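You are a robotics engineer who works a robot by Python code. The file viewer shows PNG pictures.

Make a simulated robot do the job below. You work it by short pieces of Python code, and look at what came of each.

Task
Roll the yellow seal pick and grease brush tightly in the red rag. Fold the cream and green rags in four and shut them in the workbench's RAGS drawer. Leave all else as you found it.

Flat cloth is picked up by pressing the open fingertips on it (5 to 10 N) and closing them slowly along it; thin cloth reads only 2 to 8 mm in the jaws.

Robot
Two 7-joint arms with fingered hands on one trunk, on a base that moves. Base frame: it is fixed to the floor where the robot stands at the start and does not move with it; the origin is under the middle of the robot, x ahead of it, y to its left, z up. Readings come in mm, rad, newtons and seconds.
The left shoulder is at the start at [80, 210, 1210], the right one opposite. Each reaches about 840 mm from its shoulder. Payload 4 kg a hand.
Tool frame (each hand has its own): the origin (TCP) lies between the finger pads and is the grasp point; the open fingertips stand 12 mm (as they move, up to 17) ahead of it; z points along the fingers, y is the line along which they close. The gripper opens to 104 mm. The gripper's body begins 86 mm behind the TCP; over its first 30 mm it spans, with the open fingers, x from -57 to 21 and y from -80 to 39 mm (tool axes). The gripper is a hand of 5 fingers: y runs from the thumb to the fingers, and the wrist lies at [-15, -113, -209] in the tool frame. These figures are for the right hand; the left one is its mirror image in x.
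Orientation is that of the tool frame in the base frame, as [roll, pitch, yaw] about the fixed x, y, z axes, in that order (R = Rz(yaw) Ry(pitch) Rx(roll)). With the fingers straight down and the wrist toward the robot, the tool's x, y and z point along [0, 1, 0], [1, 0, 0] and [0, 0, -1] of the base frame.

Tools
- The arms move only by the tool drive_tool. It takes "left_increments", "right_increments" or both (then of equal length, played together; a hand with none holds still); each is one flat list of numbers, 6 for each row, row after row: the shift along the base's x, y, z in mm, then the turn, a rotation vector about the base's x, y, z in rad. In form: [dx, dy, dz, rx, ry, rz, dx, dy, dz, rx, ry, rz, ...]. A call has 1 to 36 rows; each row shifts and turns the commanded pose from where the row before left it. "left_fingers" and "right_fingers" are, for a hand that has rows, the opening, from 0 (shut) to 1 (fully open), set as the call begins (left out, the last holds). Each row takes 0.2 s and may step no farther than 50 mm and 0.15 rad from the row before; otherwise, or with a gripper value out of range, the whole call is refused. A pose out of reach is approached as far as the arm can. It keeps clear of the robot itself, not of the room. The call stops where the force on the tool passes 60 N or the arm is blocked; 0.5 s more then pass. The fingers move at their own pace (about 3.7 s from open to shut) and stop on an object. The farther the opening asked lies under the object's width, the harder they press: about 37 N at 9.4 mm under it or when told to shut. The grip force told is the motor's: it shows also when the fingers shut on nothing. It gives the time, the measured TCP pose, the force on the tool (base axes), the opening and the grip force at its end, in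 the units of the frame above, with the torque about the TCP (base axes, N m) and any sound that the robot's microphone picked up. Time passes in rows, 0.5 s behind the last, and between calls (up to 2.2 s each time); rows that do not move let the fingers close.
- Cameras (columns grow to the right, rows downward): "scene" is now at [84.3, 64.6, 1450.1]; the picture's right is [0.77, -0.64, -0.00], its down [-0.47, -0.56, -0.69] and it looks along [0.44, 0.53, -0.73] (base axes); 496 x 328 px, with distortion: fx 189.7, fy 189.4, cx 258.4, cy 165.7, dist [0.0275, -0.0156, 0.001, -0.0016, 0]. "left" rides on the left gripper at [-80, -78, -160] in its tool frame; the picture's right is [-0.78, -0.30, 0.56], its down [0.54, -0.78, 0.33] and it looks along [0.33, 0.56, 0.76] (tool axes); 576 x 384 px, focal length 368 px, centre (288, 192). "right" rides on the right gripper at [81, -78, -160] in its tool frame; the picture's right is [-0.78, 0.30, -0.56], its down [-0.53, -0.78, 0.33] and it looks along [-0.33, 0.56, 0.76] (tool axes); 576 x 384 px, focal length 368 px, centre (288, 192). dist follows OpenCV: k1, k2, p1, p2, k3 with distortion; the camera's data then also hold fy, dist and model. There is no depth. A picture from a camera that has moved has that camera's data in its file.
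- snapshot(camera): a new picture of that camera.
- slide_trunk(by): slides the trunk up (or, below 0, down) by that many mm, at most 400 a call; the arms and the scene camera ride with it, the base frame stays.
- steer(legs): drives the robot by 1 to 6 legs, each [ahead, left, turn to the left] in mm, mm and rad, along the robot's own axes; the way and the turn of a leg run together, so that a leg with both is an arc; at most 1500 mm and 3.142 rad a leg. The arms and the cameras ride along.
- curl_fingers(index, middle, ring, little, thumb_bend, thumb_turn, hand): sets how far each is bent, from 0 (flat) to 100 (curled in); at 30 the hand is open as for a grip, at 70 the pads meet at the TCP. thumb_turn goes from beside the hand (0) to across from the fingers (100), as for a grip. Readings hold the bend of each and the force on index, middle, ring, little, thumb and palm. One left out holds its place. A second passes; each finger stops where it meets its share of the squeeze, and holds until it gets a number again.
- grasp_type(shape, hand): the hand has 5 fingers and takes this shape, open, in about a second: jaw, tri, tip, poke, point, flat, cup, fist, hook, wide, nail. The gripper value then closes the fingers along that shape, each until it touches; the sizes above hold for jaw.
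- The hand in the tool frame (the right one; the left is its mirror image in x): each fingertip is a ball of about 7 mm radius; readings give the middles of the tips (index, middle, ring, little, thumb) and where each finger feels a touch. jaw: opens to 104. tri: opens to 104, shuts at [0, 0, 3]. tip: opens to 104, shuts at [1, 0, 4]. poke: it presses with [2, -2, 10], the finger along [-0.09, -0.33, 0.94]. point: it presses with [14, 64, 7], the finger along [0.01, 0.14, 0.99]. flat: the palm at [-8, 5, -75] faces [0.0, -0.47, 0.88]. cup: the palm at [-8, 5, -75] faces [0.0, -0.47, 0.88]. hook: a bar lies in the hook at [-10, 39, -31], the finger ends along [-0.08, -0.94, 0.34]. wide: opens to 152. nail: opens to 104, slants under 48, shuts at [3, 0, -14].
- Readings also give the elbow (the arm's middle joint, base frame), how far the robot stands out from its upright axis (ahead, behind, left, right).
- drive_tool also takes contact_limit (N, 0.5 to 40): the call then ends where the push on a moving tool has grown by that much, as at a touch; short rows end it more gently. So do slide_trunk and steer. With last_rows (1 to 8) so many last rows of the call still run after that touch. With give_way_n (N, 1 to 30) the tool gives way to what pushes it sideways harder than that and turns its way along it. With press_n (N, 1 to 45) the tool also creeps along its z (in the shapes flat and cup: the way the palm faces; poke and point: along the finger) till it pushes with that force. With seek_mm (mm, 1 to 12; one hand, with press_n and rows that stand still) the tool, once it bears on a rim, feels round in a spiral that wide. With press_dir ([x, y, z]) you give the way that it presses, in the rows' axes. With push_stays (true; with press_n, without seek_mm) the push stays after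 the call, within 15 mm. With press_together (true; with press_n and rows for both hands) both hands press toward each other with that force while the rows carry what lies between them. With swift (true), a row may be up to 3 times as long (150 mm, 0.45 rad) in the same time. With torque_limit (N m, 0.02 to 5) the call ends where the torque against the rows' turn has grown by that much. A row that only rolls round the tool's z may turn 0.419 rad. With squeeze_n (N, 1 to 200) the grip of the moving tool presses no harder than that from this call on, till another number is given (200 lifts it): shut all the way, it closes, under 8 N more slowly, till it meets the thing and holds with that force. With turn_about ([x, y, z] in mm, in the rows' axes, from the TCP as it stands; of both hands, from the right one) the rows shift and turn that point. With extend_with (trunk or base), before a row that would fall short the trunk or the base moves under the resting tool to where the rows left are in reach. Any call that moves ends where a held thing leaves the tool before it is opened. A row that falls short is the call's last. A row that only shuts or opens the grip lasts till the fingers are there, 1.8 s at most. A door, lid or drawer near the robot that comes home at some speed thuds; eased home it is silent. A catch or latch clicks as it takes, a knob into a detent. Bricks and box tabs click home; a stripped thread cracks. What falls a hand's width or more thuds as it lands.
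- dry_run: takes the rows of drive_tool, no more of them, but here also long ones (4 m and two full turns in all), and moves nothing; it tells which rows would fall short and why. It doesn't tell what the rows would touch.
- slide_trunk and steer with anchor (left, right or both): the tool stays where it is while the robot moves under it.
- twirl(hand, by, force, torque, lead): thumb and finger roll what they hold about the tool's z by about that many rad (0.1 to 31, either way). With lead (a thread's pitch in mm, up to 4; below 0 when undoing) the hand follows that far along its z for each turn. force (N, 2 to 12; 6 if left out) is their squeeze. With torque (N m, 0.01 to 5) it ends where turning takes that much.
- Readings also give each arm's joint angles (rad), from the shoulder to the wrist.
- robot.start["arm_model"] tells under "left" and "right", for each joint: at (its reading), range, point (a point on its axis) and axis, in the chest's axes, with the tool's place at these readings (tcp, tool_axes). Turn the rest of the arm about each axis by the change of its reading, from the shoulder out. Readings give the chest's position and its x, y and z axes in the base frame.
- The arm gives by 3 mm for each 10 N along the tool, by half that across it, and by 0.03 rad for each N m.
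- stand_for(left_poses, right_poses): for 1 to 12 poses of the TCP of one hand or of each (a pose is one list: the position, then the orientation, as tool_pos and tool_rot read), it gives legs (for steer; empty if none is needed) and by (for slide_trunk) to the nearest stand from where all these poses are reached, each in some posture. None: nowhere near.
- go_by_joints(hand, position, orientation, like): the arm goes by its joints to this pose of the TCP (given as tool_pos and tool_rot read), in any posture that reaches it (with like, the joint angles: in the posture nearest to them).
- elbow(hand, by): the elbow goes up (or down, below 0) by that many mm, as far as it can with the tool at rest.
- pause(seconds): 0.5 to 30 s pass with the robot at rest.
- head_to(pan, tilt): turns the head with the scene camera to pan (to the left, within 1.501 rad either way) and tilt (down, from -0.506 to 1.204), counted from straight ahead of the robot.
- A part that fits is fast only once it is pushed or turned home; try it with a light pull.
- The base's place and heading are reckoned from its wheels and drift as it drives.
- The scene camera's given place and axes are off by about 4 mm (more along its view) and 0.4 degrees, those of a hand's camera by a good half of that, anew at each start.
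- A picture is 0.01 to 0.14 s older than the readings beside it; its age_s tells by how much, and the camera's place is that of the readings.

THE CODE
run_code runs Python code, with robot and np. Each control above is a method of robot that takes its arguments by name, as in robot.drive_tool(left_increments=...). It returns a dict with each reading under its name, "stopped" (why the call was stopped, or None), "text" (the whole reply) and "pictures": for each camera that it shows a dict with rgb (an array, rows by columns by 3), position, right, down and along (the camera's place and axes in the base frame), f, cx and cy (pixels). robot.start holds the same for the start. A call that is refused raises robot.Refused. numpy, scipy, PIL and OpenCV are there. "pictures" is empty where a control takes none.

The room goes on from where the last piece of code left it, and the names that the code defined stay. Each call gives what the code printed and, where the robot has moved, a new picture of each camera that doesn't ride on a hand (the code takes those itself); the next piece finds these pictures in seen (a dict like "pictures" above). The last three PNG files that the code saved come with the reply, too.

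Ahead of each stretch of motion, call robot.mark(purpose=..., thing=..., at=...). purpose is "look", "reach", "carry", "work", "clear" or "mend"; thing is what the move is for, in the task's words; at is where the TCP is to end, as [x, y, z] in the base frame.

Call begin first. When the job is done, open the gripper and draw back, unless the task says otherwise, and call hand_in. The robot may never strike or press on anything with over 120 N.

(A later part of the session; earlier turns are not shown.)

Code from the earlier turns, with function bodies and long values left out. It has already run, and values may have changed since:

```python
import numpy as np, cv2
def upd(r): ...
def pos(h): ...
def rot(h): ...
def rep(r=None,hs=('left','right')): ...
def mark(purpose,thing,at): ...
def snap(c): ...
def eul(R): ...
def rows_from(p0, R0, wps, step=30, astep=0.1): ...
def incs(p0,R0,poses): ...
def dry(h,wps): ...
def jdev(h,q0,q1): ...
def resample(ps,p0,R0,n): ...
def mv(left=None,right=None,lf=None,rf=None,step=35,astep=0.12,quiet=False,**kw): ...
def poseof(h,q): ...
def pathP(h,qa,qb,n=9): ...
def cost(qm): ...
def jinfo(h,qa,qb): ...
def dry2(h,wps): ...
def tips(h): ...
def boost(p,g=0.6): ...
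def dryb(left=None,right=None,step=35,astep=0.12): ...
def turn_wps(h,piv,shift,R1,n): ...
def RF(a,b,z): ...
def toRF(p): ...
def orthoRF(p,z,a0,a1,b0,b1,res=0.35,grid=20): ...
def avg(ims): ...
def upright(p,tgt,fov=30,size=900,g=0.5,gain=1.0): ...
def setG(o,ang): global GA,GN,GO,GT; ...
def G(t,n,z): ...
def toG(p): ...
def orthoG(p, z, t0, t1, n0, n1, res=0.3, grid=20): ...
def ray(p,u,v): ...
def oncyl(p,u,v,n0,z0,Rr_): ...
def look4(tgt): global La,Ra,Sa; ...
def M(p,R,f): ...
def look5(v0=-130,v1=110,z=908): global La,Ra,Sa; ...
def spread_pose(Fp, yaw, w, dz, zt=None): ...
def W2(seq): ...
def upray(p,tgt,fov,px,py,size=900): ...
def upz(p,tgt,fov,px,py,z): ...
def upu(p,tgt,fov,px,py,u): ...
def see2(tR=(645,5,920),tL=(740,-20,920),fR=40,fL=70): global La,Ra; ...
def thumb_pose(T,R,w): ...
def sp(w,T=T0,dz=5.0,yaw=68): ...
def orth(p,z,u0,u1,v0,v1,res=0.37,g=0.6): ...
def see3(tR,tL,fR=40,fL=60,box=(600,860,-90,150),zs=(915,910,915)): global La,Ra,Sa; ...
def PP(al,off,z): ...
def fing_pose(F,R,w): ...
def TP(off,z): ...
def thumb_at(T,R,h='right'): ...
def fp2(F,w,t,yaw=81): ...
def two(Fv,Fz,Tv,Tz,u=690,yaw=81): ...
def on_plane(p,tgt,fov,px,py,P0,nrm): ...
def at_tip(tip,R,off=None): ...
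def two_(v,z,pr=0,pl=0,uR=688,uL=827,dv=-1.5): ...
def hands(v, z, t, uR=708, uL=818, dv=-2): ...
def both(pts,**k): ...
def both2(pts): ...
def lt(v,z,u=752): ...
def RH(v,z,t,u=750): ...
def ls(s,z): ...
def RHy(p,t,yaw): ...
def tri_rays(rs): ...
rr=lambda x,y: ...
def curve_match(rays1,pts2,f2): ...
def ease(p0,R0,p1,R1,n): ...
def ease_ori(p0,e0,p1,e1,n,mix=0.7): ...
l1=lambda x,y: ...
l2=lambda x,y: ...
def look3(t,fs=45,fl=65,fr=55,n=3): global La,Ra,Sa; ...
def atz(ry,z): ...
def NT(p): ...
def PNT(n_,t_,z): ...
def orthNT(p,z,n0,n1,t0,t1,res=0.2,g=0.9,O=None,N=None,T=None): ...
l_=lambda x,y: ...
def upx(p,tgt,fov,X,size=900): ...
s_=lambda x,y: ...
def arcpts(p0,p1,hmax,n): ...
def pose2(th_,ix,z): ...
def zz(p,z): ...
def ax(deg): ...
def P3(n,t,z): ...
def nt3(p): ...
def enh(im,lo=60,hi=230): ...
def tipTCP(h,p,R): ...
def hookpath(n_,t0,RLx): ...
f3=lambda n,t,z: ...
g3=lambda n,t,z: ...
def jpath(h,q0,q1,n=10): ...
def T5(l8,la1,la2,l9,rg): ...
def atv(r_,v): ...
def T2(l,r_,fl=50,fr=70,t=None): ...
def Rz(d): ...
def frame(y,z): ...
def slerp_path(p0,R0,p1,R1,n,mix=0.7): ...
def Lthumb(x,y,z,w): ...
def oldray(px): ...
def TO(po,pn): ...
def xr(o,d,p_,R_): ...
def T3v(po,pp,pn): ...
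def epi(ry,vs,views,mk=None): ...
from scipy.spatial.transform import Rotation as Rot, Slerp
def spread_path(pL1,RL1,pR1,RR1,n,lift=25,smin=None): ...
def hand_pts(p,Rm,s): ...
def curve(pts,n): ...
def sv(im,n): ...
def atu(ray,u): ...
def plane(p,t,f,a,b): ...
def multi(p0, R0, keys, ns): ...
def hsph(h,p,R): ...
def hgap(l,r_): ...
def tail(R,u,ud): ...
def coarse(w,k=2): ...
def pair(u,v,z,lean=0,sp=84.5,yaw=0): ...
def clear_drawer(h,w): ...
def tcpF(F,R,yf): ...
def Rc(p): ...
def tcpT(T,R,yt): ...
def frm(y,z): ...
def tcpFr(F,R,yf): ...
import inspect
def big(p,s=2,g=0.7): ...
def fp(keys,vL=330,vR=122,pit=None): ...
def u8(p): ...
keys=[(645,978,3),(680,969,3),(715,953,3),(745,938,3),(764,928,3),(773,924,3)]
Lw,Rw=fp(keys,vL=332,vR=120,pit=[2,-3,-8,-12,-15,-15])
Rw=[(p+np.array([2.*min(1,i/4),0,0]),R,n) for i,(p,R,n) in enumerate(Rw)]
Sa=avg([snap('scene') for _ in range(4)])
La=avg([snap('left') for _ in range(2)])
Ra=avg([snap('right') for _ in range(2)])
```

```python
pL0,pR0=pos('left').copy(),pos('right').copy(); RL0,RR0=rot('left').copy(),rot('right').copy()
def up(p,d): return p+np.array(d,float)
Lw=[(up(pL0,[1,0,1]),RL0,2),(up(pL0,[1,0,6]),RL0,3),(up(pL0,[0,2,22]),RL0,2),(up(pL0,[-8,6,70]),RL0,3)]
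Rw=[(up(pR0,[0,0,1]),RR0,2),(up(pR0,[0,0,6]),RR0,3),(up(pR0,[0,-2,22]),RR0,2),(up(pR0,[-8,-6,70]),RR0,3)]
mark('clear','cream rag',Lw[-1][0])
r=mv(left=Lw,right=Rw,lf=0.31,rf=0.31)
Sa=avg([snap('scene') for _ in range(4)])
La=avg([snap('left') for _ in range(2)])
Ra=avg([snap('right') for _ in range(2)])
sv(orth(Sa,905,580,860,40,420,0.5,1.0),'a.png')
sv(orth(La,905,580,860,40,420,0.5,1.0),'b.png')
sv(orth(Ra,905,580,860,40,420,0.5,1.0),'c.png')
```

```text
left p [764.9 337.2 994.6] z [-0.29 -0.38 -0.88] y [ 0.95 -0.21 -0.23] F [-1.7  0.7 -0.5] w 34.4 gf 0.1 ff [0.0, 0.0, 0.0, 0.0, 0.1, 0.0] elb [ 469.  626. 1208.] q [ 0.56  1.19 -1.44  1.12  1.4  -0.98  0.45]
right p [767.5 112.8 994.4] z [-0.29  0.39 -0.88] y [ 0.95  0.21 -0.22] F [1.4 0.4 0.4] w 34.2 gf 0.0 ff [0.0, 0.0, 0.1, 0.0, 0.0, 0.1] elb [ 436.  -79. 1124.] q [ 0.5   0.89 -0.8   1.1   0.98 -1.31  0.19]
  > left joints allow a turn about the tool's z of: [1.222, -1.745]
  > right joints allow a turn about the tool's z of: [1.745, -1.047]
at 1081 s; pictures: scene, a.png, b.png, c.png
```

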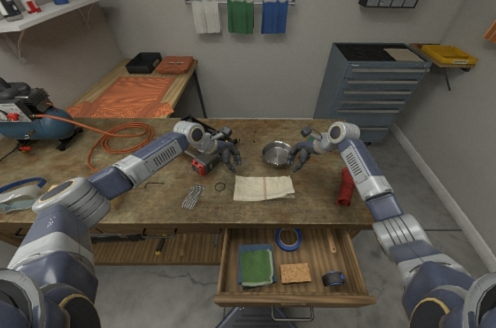

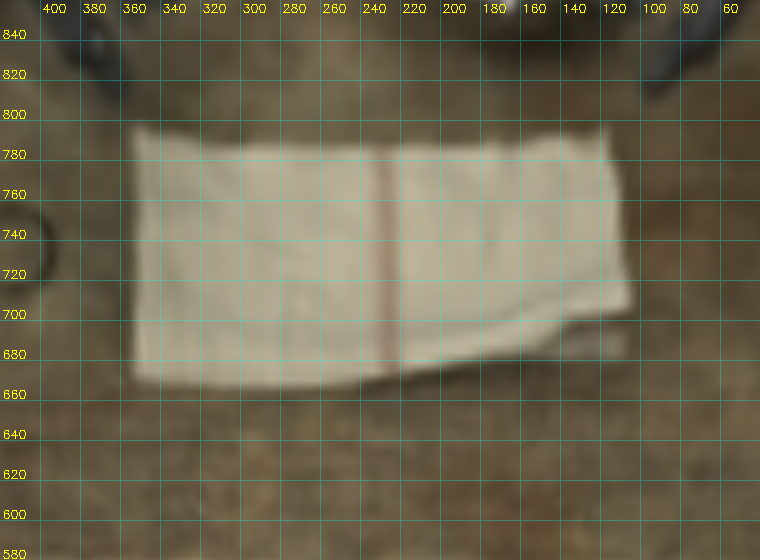

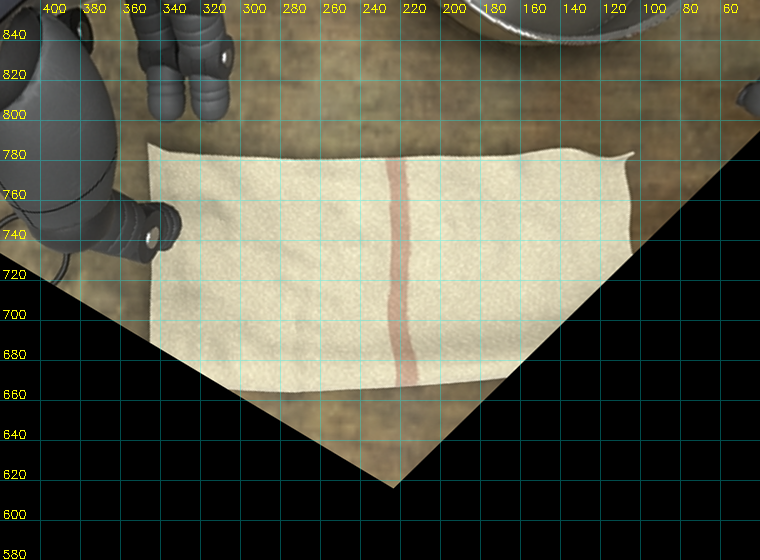

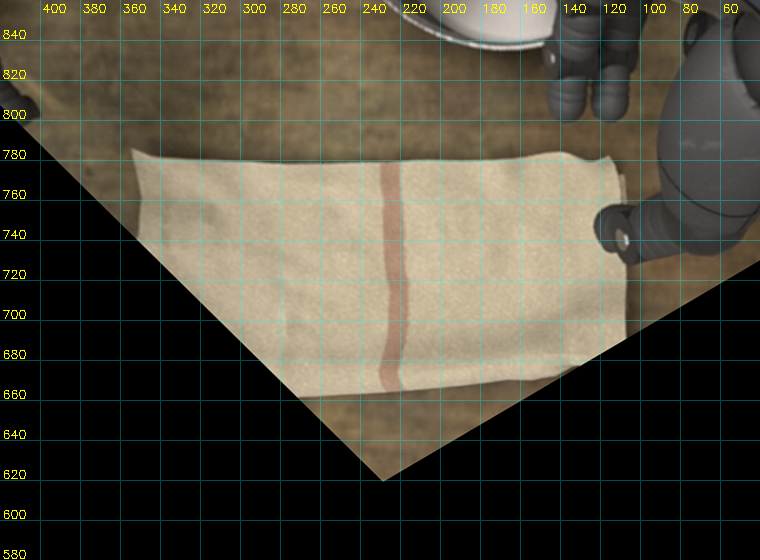

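```python
(pL,RL),(pR,RR)=pair(724,223,945)
print(pL,RL.round(2),pR,RR.round(2),sep='\n')
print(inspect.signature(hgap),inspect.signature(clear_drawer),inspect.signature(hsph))
print(hgap((pL,RL),(pR,RR)))
from scipy.spatial.transform import Rotation as Rot
print(np.degrees(Rot.from_matrix(RL@rot('left').T).magnitude()),np.degrees(Rot.from_matrix(RR@rot('right').T).magnitude()))
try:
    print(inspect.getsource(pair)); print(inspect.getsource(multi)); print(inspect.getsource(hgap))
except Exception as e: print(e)
```

```text
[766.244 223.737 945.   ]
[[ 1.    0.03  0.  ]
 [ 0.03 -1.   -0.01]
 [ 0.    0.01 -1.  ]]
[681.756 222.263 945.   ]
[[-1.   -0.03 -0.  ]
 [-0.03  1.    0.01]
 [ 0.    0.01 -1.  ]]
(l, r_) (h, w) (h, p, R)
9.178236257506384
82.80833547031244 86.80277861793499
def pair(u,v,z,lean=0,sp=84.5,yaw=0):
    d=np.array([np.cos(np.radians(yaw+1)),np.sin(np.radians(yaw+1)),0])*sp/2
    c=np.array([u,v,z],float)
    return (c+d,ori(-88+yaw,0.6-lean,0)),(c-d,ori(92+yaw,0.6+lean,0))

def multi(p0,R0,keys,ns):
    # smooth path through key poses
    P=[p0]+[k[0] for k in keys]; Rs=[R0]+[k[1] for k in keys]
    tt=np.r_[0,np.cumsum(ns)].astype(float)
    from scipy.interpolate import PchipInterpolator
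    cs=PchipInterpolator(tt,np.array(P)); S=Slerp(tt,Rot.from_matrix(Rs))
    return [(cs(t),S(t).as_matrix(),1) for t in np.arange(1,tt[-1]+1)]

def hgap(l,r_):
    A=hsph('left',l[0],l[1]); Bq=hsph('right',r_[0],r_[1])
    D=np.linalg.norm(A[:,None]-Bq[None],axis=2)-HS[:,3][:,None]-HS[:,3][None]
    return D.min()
at 1081 s; pictures: none, as the robot has not moved
```

```python
def sl(R0,R1,t): return Slerp([0,1],Rot.from_matrix([R0,R1]))(t).as_matrix()
pL0,pR0=pos('left').copy(),pos('right').copy(); RL0,RR0=rot('left').copy(),rot('right').copy()
(pL,RL),(pR,RR)=pair(724,223,940)
Lw=multi(pL0,RL0,[(np.array([768,295,995.]),sl(RL0,RL,0.45)),(np.array([768,245,975.]),sl(RL0,RL,0.9)),(pL+[0,3,14],RL),(pL,RL)],[6,6,3,3])
Rw=multi(pR0,RR0,[(np.array([715,125,995.]),sl(RR0,RR,0.45)),(np.array([680,175,978.]),sl(RR0,RR,0.9)),(pR+[-3,-12,15],RR),(pR,RR)],[6,6,3,3])
print([round(hgap(a[:2],b[:2])) for a,b in zip(Lw,Rw)])
dryb(left=Lw,right=Rw)
```

```text
[169, 154, 139, 122, 105, 89, 74, 61, 53, 45, 27, 16, 15, 16, 16, 13, 11, 9]
18 ['every row is in reach']
at 1081 s; pictures: scene
```

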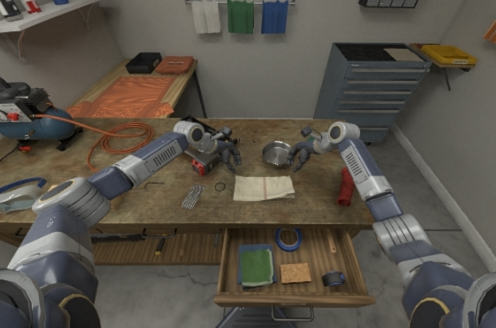

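```python
ks=[(724,223,917,0),(724,223,1055,0),(600,300,1058,3),(500,380,1030,5),(466,395,995,6),(461,428,955,10),(461,412,912,14),(461,365,897,15),(461,305,876,15),(461,280,869,15),(462,254,850,14),(463,229,818,10),(463,210,783,6)]
L2=list(Lw);R2=list(Rw)
for u,v,z,ln in ks:
    a,b=pair(u,v,z,ln); L2.append((a[0],a[1],1)); R2.append((b[0],b[1],1))
dryb(left=L2,right=R2)
```

```text
31 ['every row is in reach']
at 1081 s; pictures: scene
```

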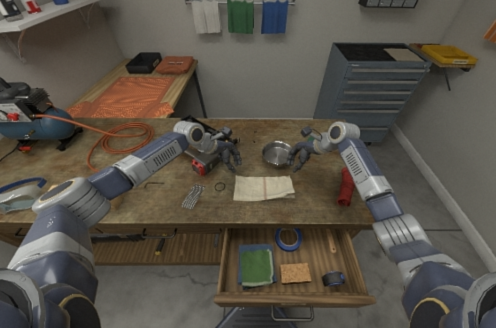

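```python
mark('reach','cream rag',pL)
r=mv(left=Lw,right=Rw)
print(tips('left').round(0)); print(tips('right').round(0))
Sa=avg([snap('scene') for _ in range(4)])
La=avg([snap('left') for _ in range(2)])
Ra=avg([snap('right') for _ in range(2)])
sv(orth(La,907,600,840,80,380,0.4,1.0),'a.png')
sv(big(La),'b.png'); sv(big(Ra),'c.png')
```

```text
left p [766.5 223.3 939.7] z [-0.01 -0.01 -1.  ] y [ 0.04 -1.    0.01] F [-0.2  2.   0. ] w 34.4 gf 0.1 ff [0.0, 0.1, 0.0, 0.0, 0.0, 0.0] elb [ 518.  489. 1197.] q [ 0.04  1.16 -1.23  0.52  1.72 -1.12 -1.28]
right p [681.  222.6 939.7] z [ 0.    0.01 -1.  ] y [-0.03  1.    0.01] F [ 0.8 -2.4  2.7] w 34.2 gf 0.1 ff [0.0, 0.1, 0.0, 0.1, 0.1, 0.0] elb [ 440.  -47. 1112.] q [ 0.34  0.83 -0.99  1.12  1.25 -1.35 -1.14]
  > left joints allow a turn about the tool's z of: [0.175, -1.745]
  > right joints allow a turn about the tool's z of: [2.967, -1.222]
[[ 759.  200.  936.]
 [ 775.  200.  936.]
 [ 792.  232.  996.]
 [ 803.  234. 1001.]
 [ 766.  248.  937.]]
[[ 672.  246.  936.]
 [ 689.  246.  935.]
 [ 706.  216.  995.]
 [ 717.  216. 1002.]
 [ 682.  199.  937.]]
at 1085 s; pictures: scene, a.png, b.png, c.png
```

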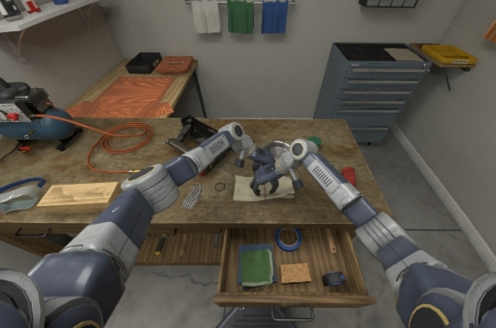

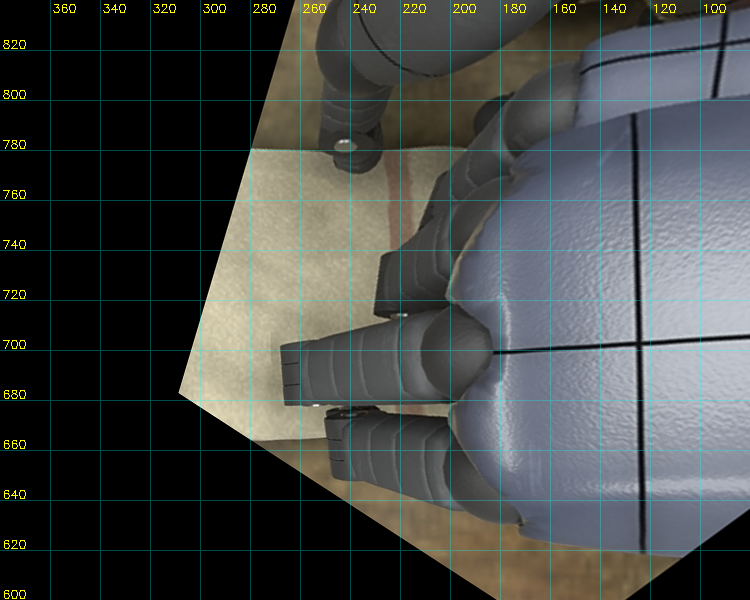

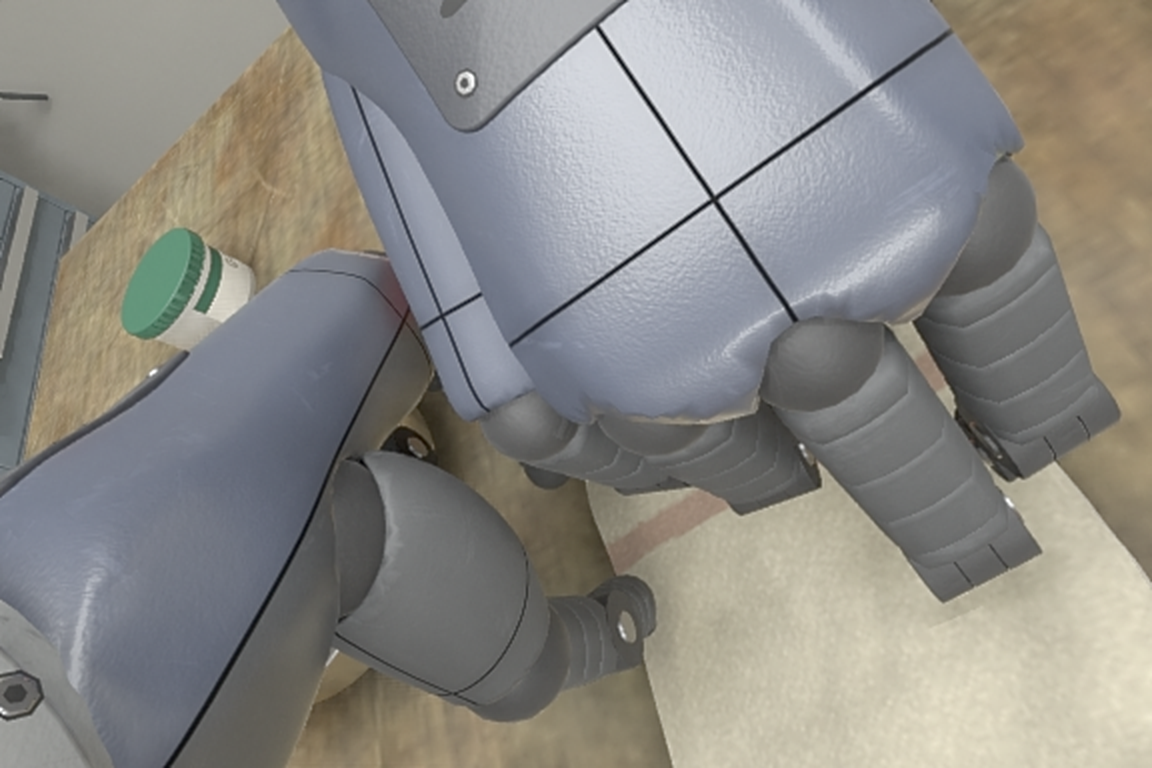

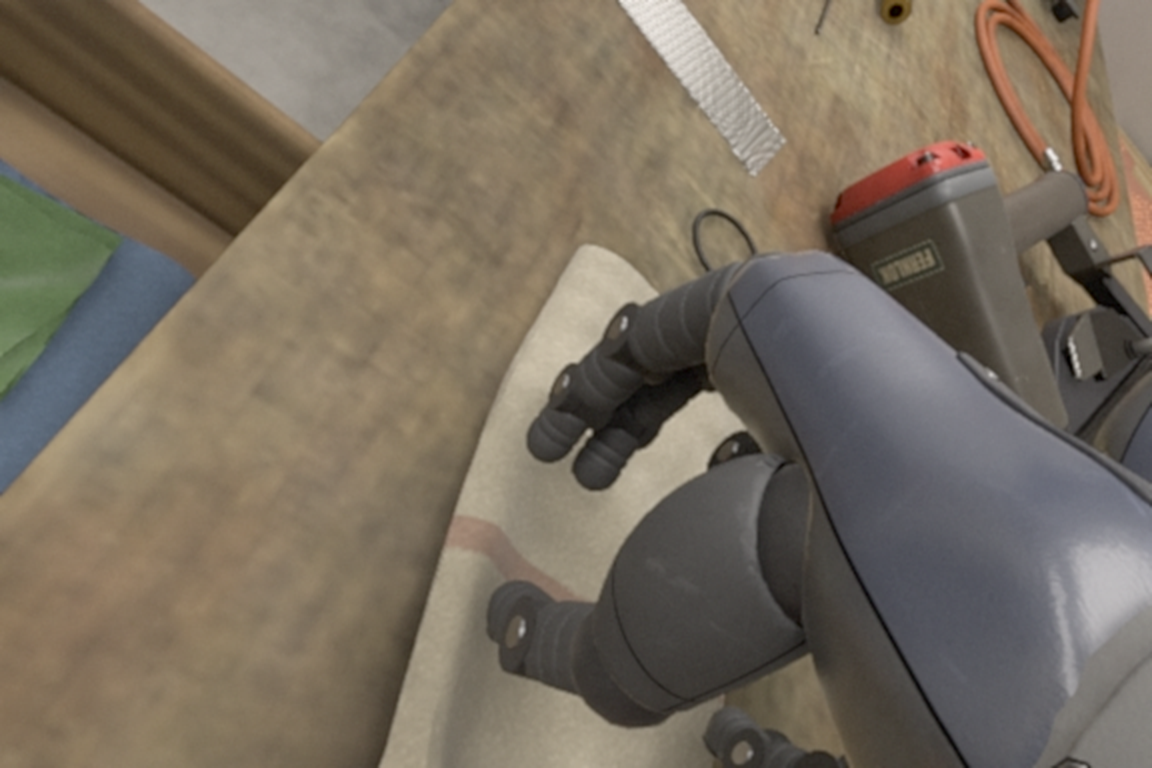

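```python
(pL,RL),(pR,RR)=pair(724.5,222.5,917)
mark('reach','cream rag',pL)
r=mv(left=[(pL,RL,4)],right=[(pR,RR,4)],quiet=True)
r=robot.drive_tool(left_increments=[0.]*30,right_increments=[0.]*30,press_n=8); upd(r); rep(r)
print(tips('left').round(0)); print(tips('right').round(0))
La=avg([snap('left') for _ in range(2)])
Ra=avg([snap('right') for _ in range(2)])
sv(big(La),'b.png'); sv(big(Ra),'c.png')
```

```text
left p [766.8 222.2 912.7] z [ 0.   -0.01 -1.  ] y [ 0.03 -1.    0.01] F [-1.2 -0.6  8.4] w 25.8 gf 1.2 ff [0.1, 0.1, 0.1, 0.0, 0.1, 0.0] elb [ 515.  473. 1189.] q [-0.02  1.14 -1.19  0.41  1.72 -1.09 -1.37]
right p [682.8 221.5 912.8] z [ 0.    0.01 -1.  ] y [-0.03  1.    0.01] F [ 0.3 -2.2  7.4] w 32.4 gf 0.1 ff [0.1, 0.0, 0.0, 0.0, 0.1, 0.0] elb [ 437.  -42. 1106.] q [ 0.32  0.81 -0.98  1.05  1.24 -1.3  -1.21]
[[759. 204. 910.]
 [776. 206. 910.]
 [790. 231. 973.]
 [803. 233. 979.]
 [765. 239. 912.]]
[[673. 244. 909.]
 [691. 245. 908.]
 [708. 214. 968.]
 [719. 214. 976.]
 [684. 198. 910.]]
at 1089 s; pictures: scene, b.png, c.png
```

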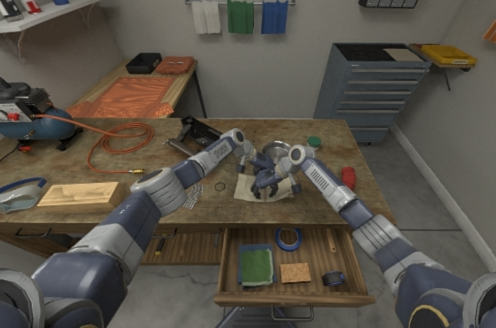

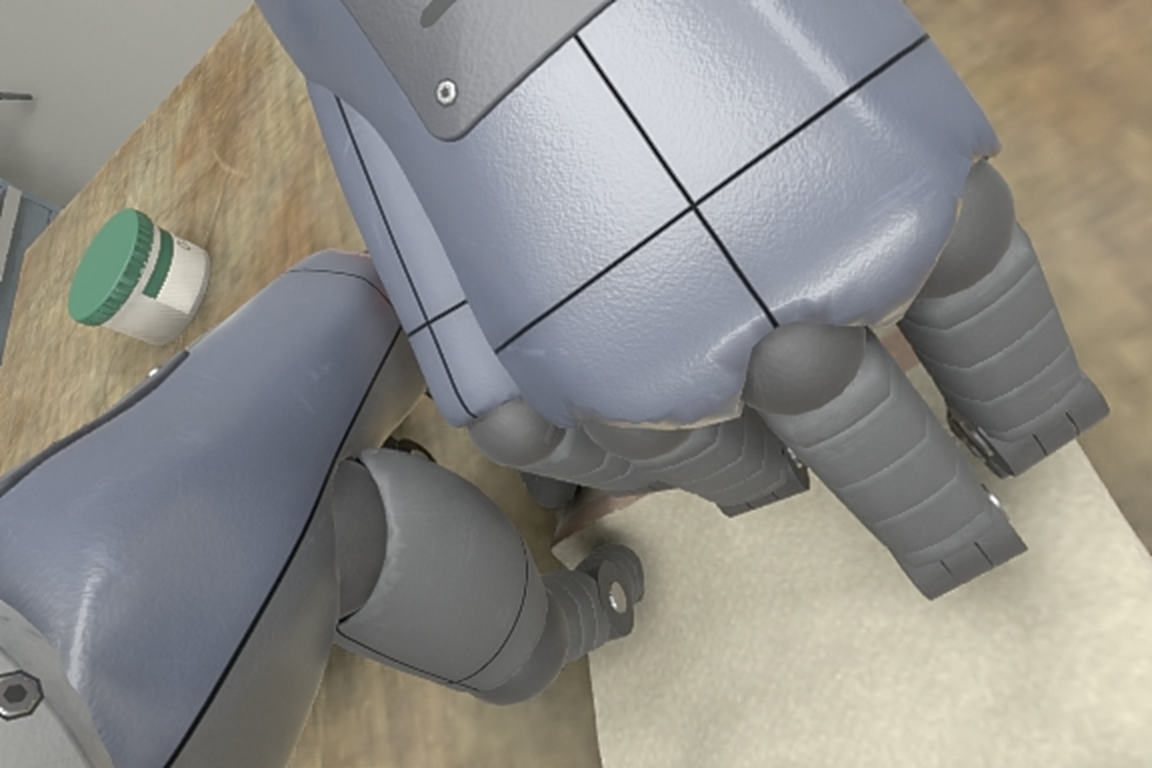

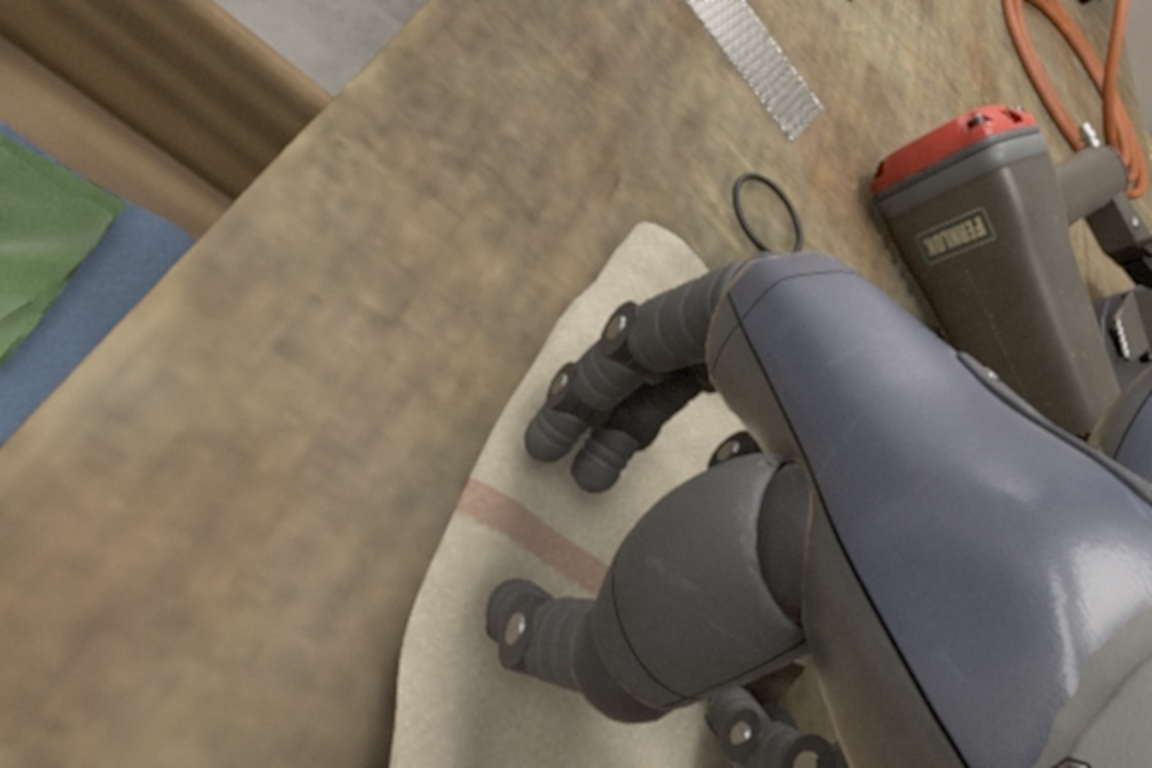

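```python
mark('work','cream rag',pos('left'))
r=robot.drive_tool(left_increments=[0.]*60,right_increments=[0.]*60,left_fingers=0,right_fingers=0,press_n=8); upd(r); rep(r)
print(tips('left').round(0)); print(tips('right').round(0))
La=avg([snap('left') for _ in range(2)])
Ra=avg([snap('right') for _ in range(2)])
sv(big(La),'b.png'); sv(big(Ra),'c.png')
```

```text
left p [767.1 222.1 913.3] z [ 0.   -0.01 -1.  ] y [ 0.03 -1.    0.01] F [ 1.  -0.1  6.4] w 8.8 gf 14.9 ff [0.0, 0.0, 0.0, 0.1, 0.1, 0.0] elb [ 515.  473. 1189.] q [-0.02  1.14 -1.19  0.41  1.72 -1.09 -1.38]
right p [683.  221.5 912.8] z [-0.    0.01 -1.  ] y [-0.03  1.    0.01] F [-0.  -2.7  8. ] w 0.0 gf 14.7 ff [0.0, 0.0, 0.0, 0.0, 0.0, 0.0] elb [ 438.  -41. 1106.] q [ 0.32  0.81 -0.98  1.04  1.25 -1.3  -1.22]
[[758. 212. 911.]
 [777. 212. 910.]
 [791. 229. 978.]
 [804. 229. 983.]
 [765. 227. 912.]]
[[673. 222. 909.]
 [691. 226. 909.]
 [709. 217. 978.]
 [721. 217. 983.]
 [686. 213. 909.]]
at 1093 s; pictures: scene, b.png, c.png
```

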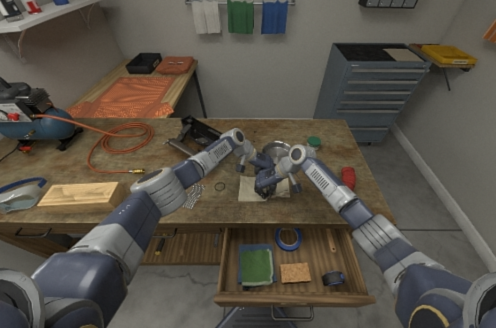

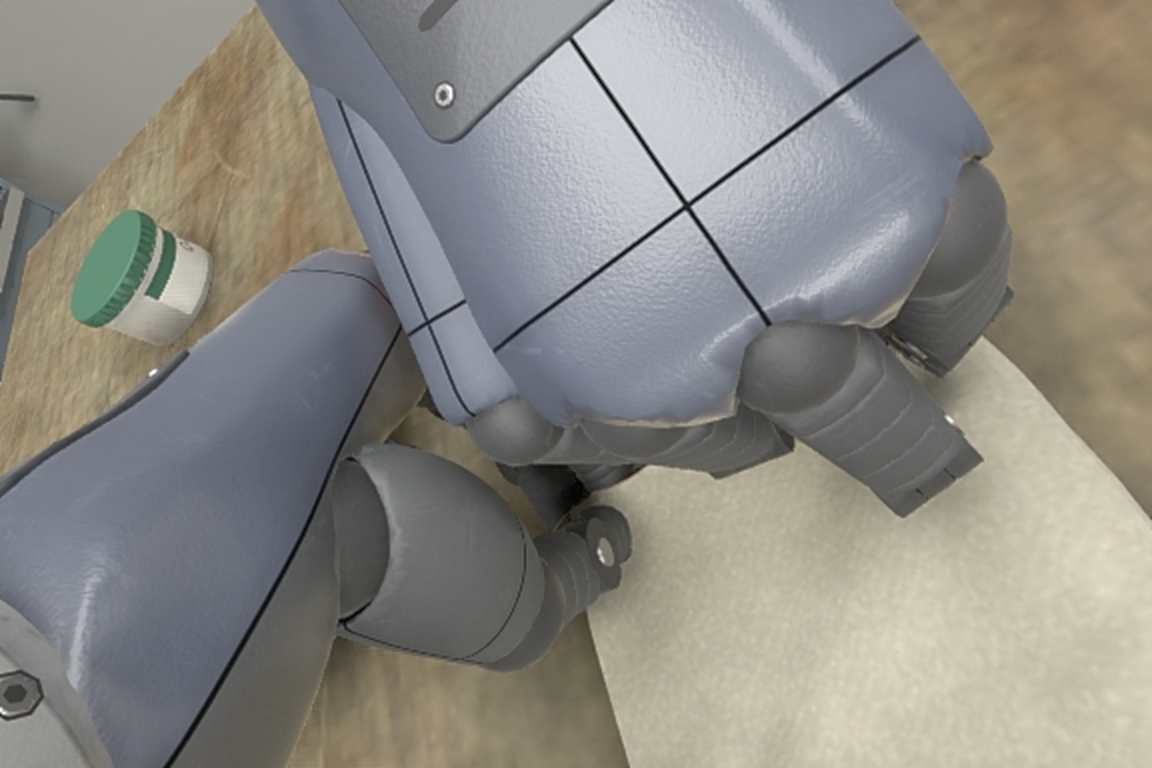

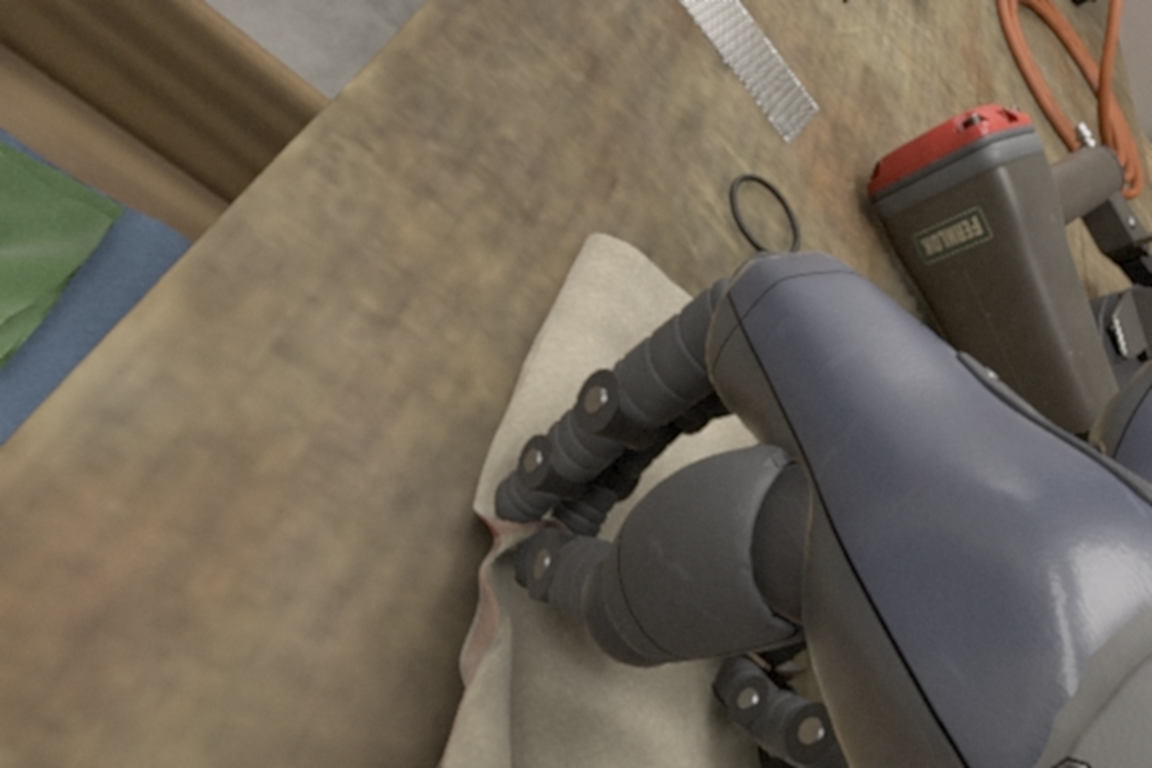

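```python
(pL,RL),(pR,RR)=pair(724.5,222,968)
mark('carry','cream rag',pL)
a,b=pair(724.8,222,925)
r=mv(left=[(a[0],a[1],3),(pL,RL,4)],right=[(b[0],b[1],3),(pR,RR,4)])
Sa=avg([snap('scene') for _ in range(4)])
La=avg([snap('left') for _ in range(2)])
Ra=avg([snap('right') for _ in range(2)])
sv(upright(Sa,np.array([720,220,930.]),30),'a.png')
sv(big(La),'b.png'); sv(big(Ra),'c.png')
```

```text
left p [766.1 224.5 964.1] z [ 0.   -0.01 -1.  ] y [ 0.04 -1.    0.01] F [-0.1  0.4  0. ] w 5.2 gf 14.9 ff [0.0, 0.0, 0.1, 0.0, 0.0, 0.0] elb [ 518.  499. 1201.] q [ 0.07  1.18 -1.2   0.61  1.66 -1.15 -1.2 ]
right p [681.7 221.9 965. ] z [-0.    0.01 -1.  ] y [-0.03  1.    0.01] F [ 1.7 -1.5  0. ] w 0.0 gf 15.5 ff [0.1, 0.0, 0.1, 0.0, 0.0, 0.1] elb [ 446.  -47. 1117.] q [ 0.34  0.86 -0.95  1.16  1.25 -1.4  -1.1 ]
  > left joints allow a turn about the tool's z of: [0.175, -1.745]
  > right joints allow a turn about the tool's z of: [2.793, -1.396]
at 1095 s; pictures: scene, a.png, b.png, c.png
```

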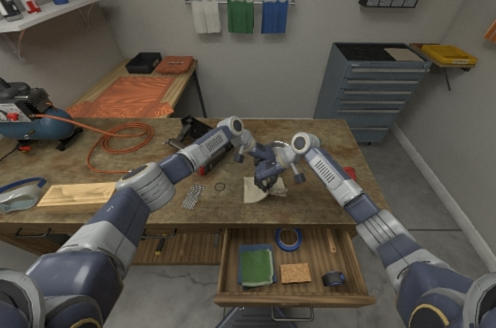

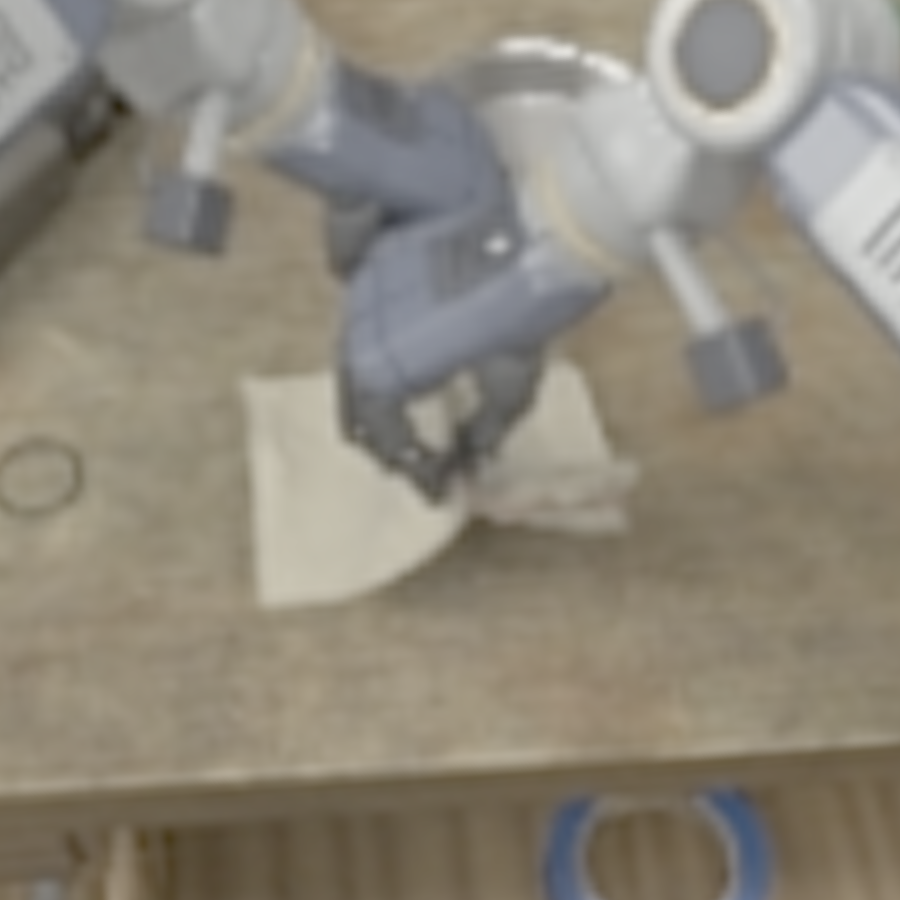

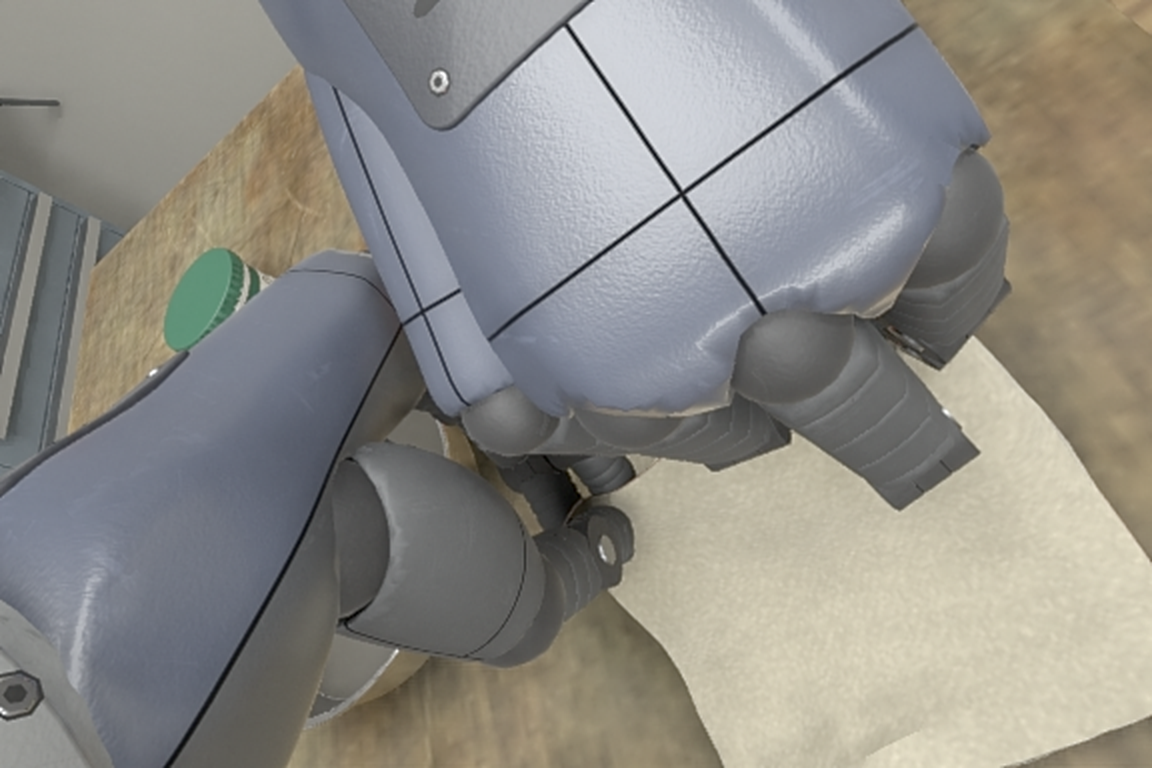

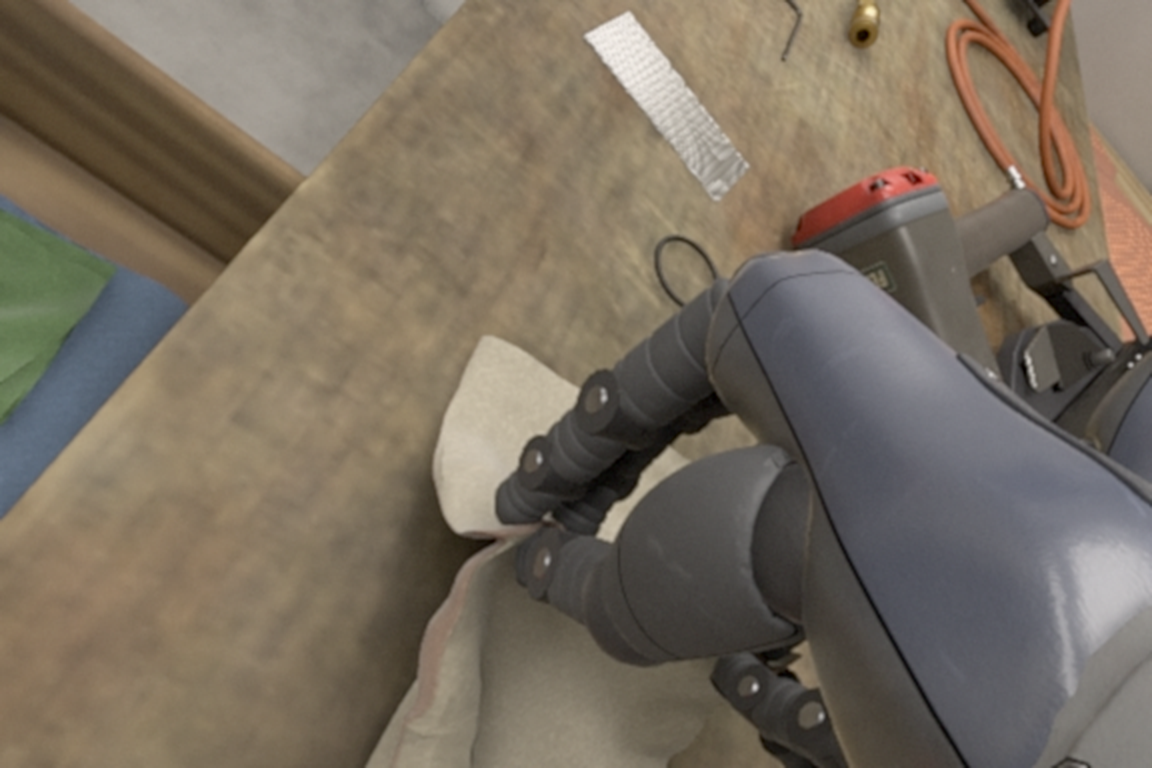

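```python
a,b=pair(724,222,1020); (pL,RL),(pR,RR)=pair(716,224,1062)
mark('carry','cream rag',pL)
r=mv(left=[(a[0],a[1],4),(pL,RL,4)],right=[(b[0],b[1],4),(pR,RR,4)])
Sa=avg([snap('scene') for _ in range(5)])
La=avg([snap('left') for _ in range(2)])
Ra=avg([snap('right') for _ in range(2)])
sv(upright(Sa,np.array([710,220,990.]),30),'a.png')
sv(big(La),'b.png'); sv(big(Ra),'c.png')
```

```text
left p [ 758.8  224.1 1062.3] z [ 0.   -0.01 -1.  ] y [ 0.03 -1.    0.01] F [-0.2  2.5  1.1] w 5.2 gf 14.8 ff [0.1, 0.0, 0.0, 0.0, 0.0, 0.1] elb [ 529.  521. 1240.] q [ 0.15  1.31 -1.19  0.8   1.67 -1.28 -1.01]
right p [ 674.9  222.7 1062.5] z [ 0.    0.01 -1.  ] y [-0.04  1.    0.01] F [ 0.9 -0.7  1.3] w 0.0 gf 14.9 ff [0.0, 0.0, 0.0, 0.0, 0.1, 0.0] elb [ 470.  -56. 1150.] q [ 0.35  1.   -0.89  1.31  1.32 -1.56 -0.92]
  > left joints allow a turn about the tool's z of: [0.524, -1.745]
  > right joints allow a turn about the tool's z of: [2.967, -1.396]
at 1097 s; pictures: scene, a.png, b.png, c.png
```

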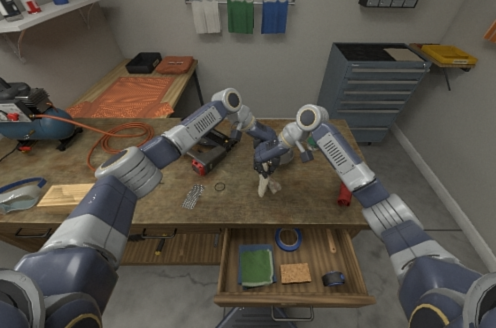

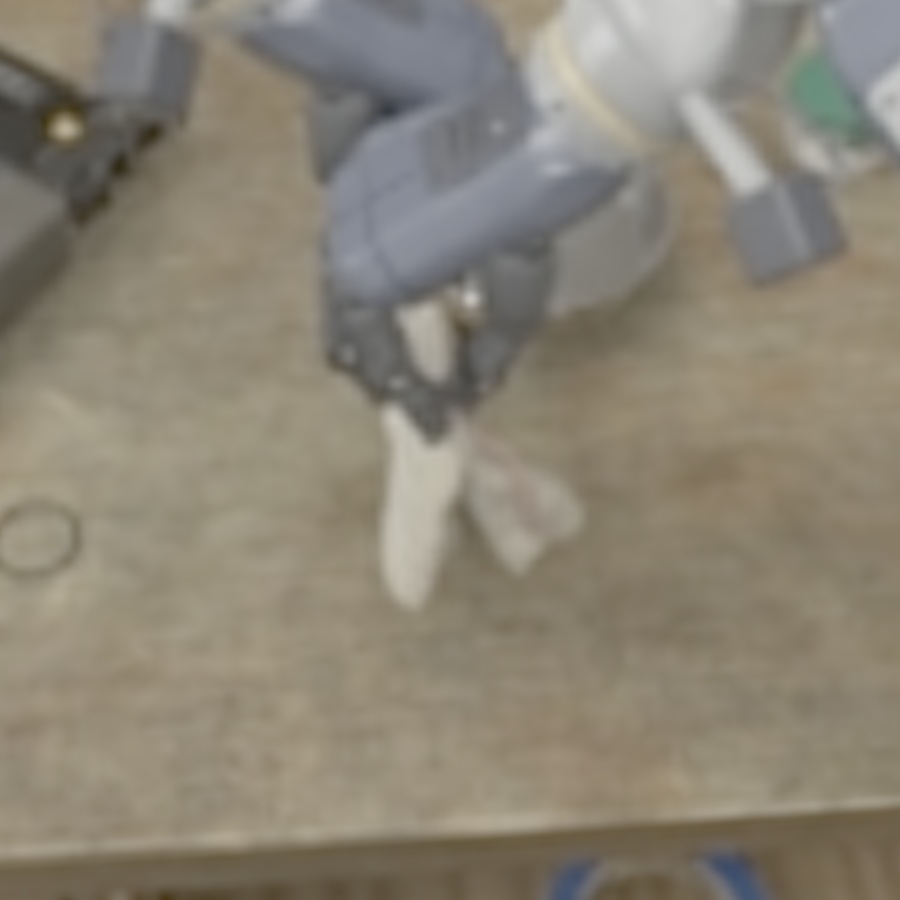

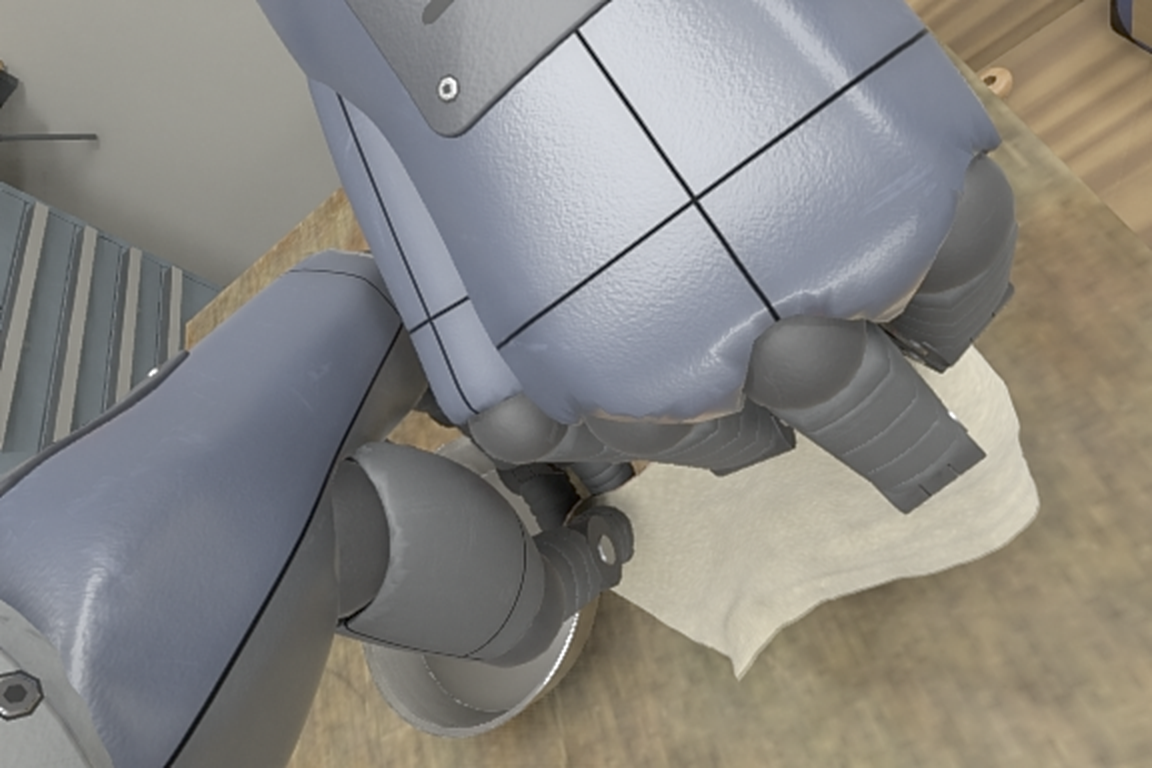

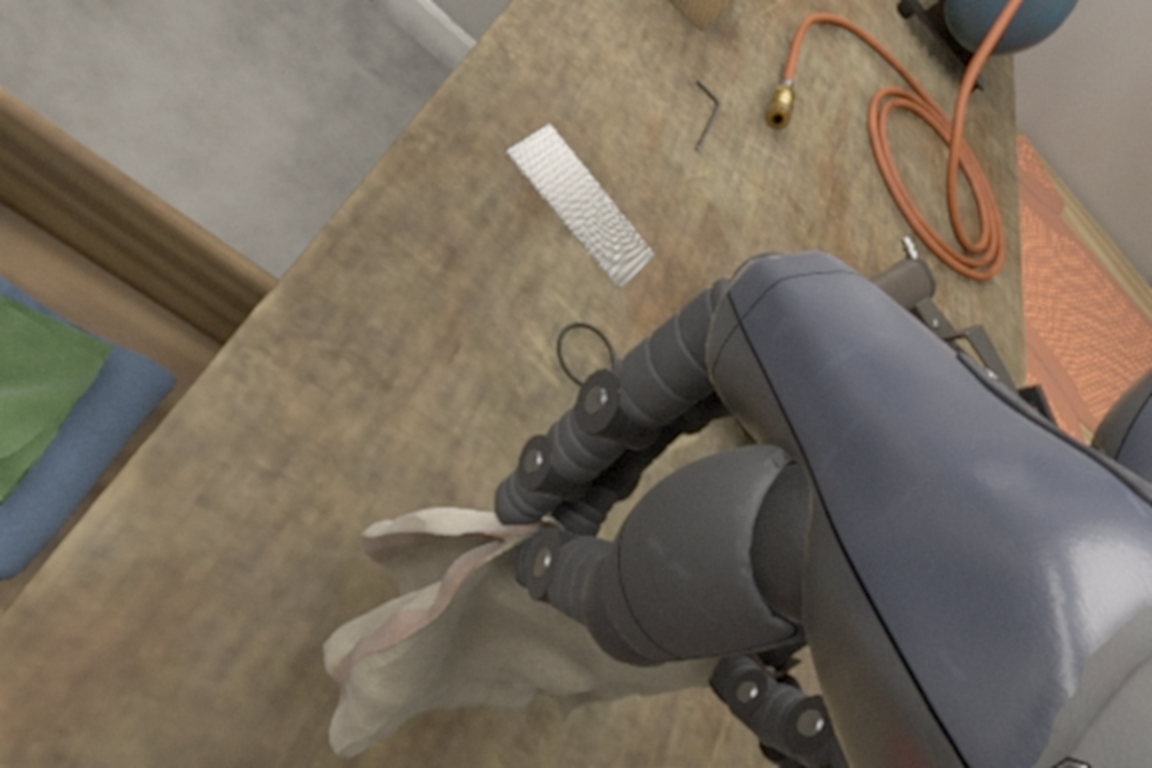

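```python
def pairpath(ks,ns):
    Lk=[];Rk=[]
    for u,v,z,ln in ks:
        a,b=pair(u,v,z,ln); Lk.append(a); Rk.append(b)
    return multi(pos('left'),rot('left'),Lk,ns), multi(pos('right'),rot('right'),Rk,ns)
ks=[(600,310,1062,2),(495,405,1048,5),(464,445,995,8),(461,455,945,11),(461,432,905,14),(461,370,890,15),(461,305,873,15),(461,282,868,15)]
ns=[5,5,3,3,3,4,5,3]
Lw,Rw=pairpath(ks,ns)
print([round(hgap(a[:2],b[:2])) for a,b in zip(Lw,Rw)])
dryb(left=Lw,right=Rw)
```

```text
[9, 9, 9, 9, 9, 9, 9, 9, 9, 9, 9, 9, 9, 9, 9, 9, 9, 9, 9, 9, 9, 9, 9, 9, 9, 9, 9, 9, 9, 9, 9]
31 ['every row is in reach']
at 1099 s; pictures: scene
```

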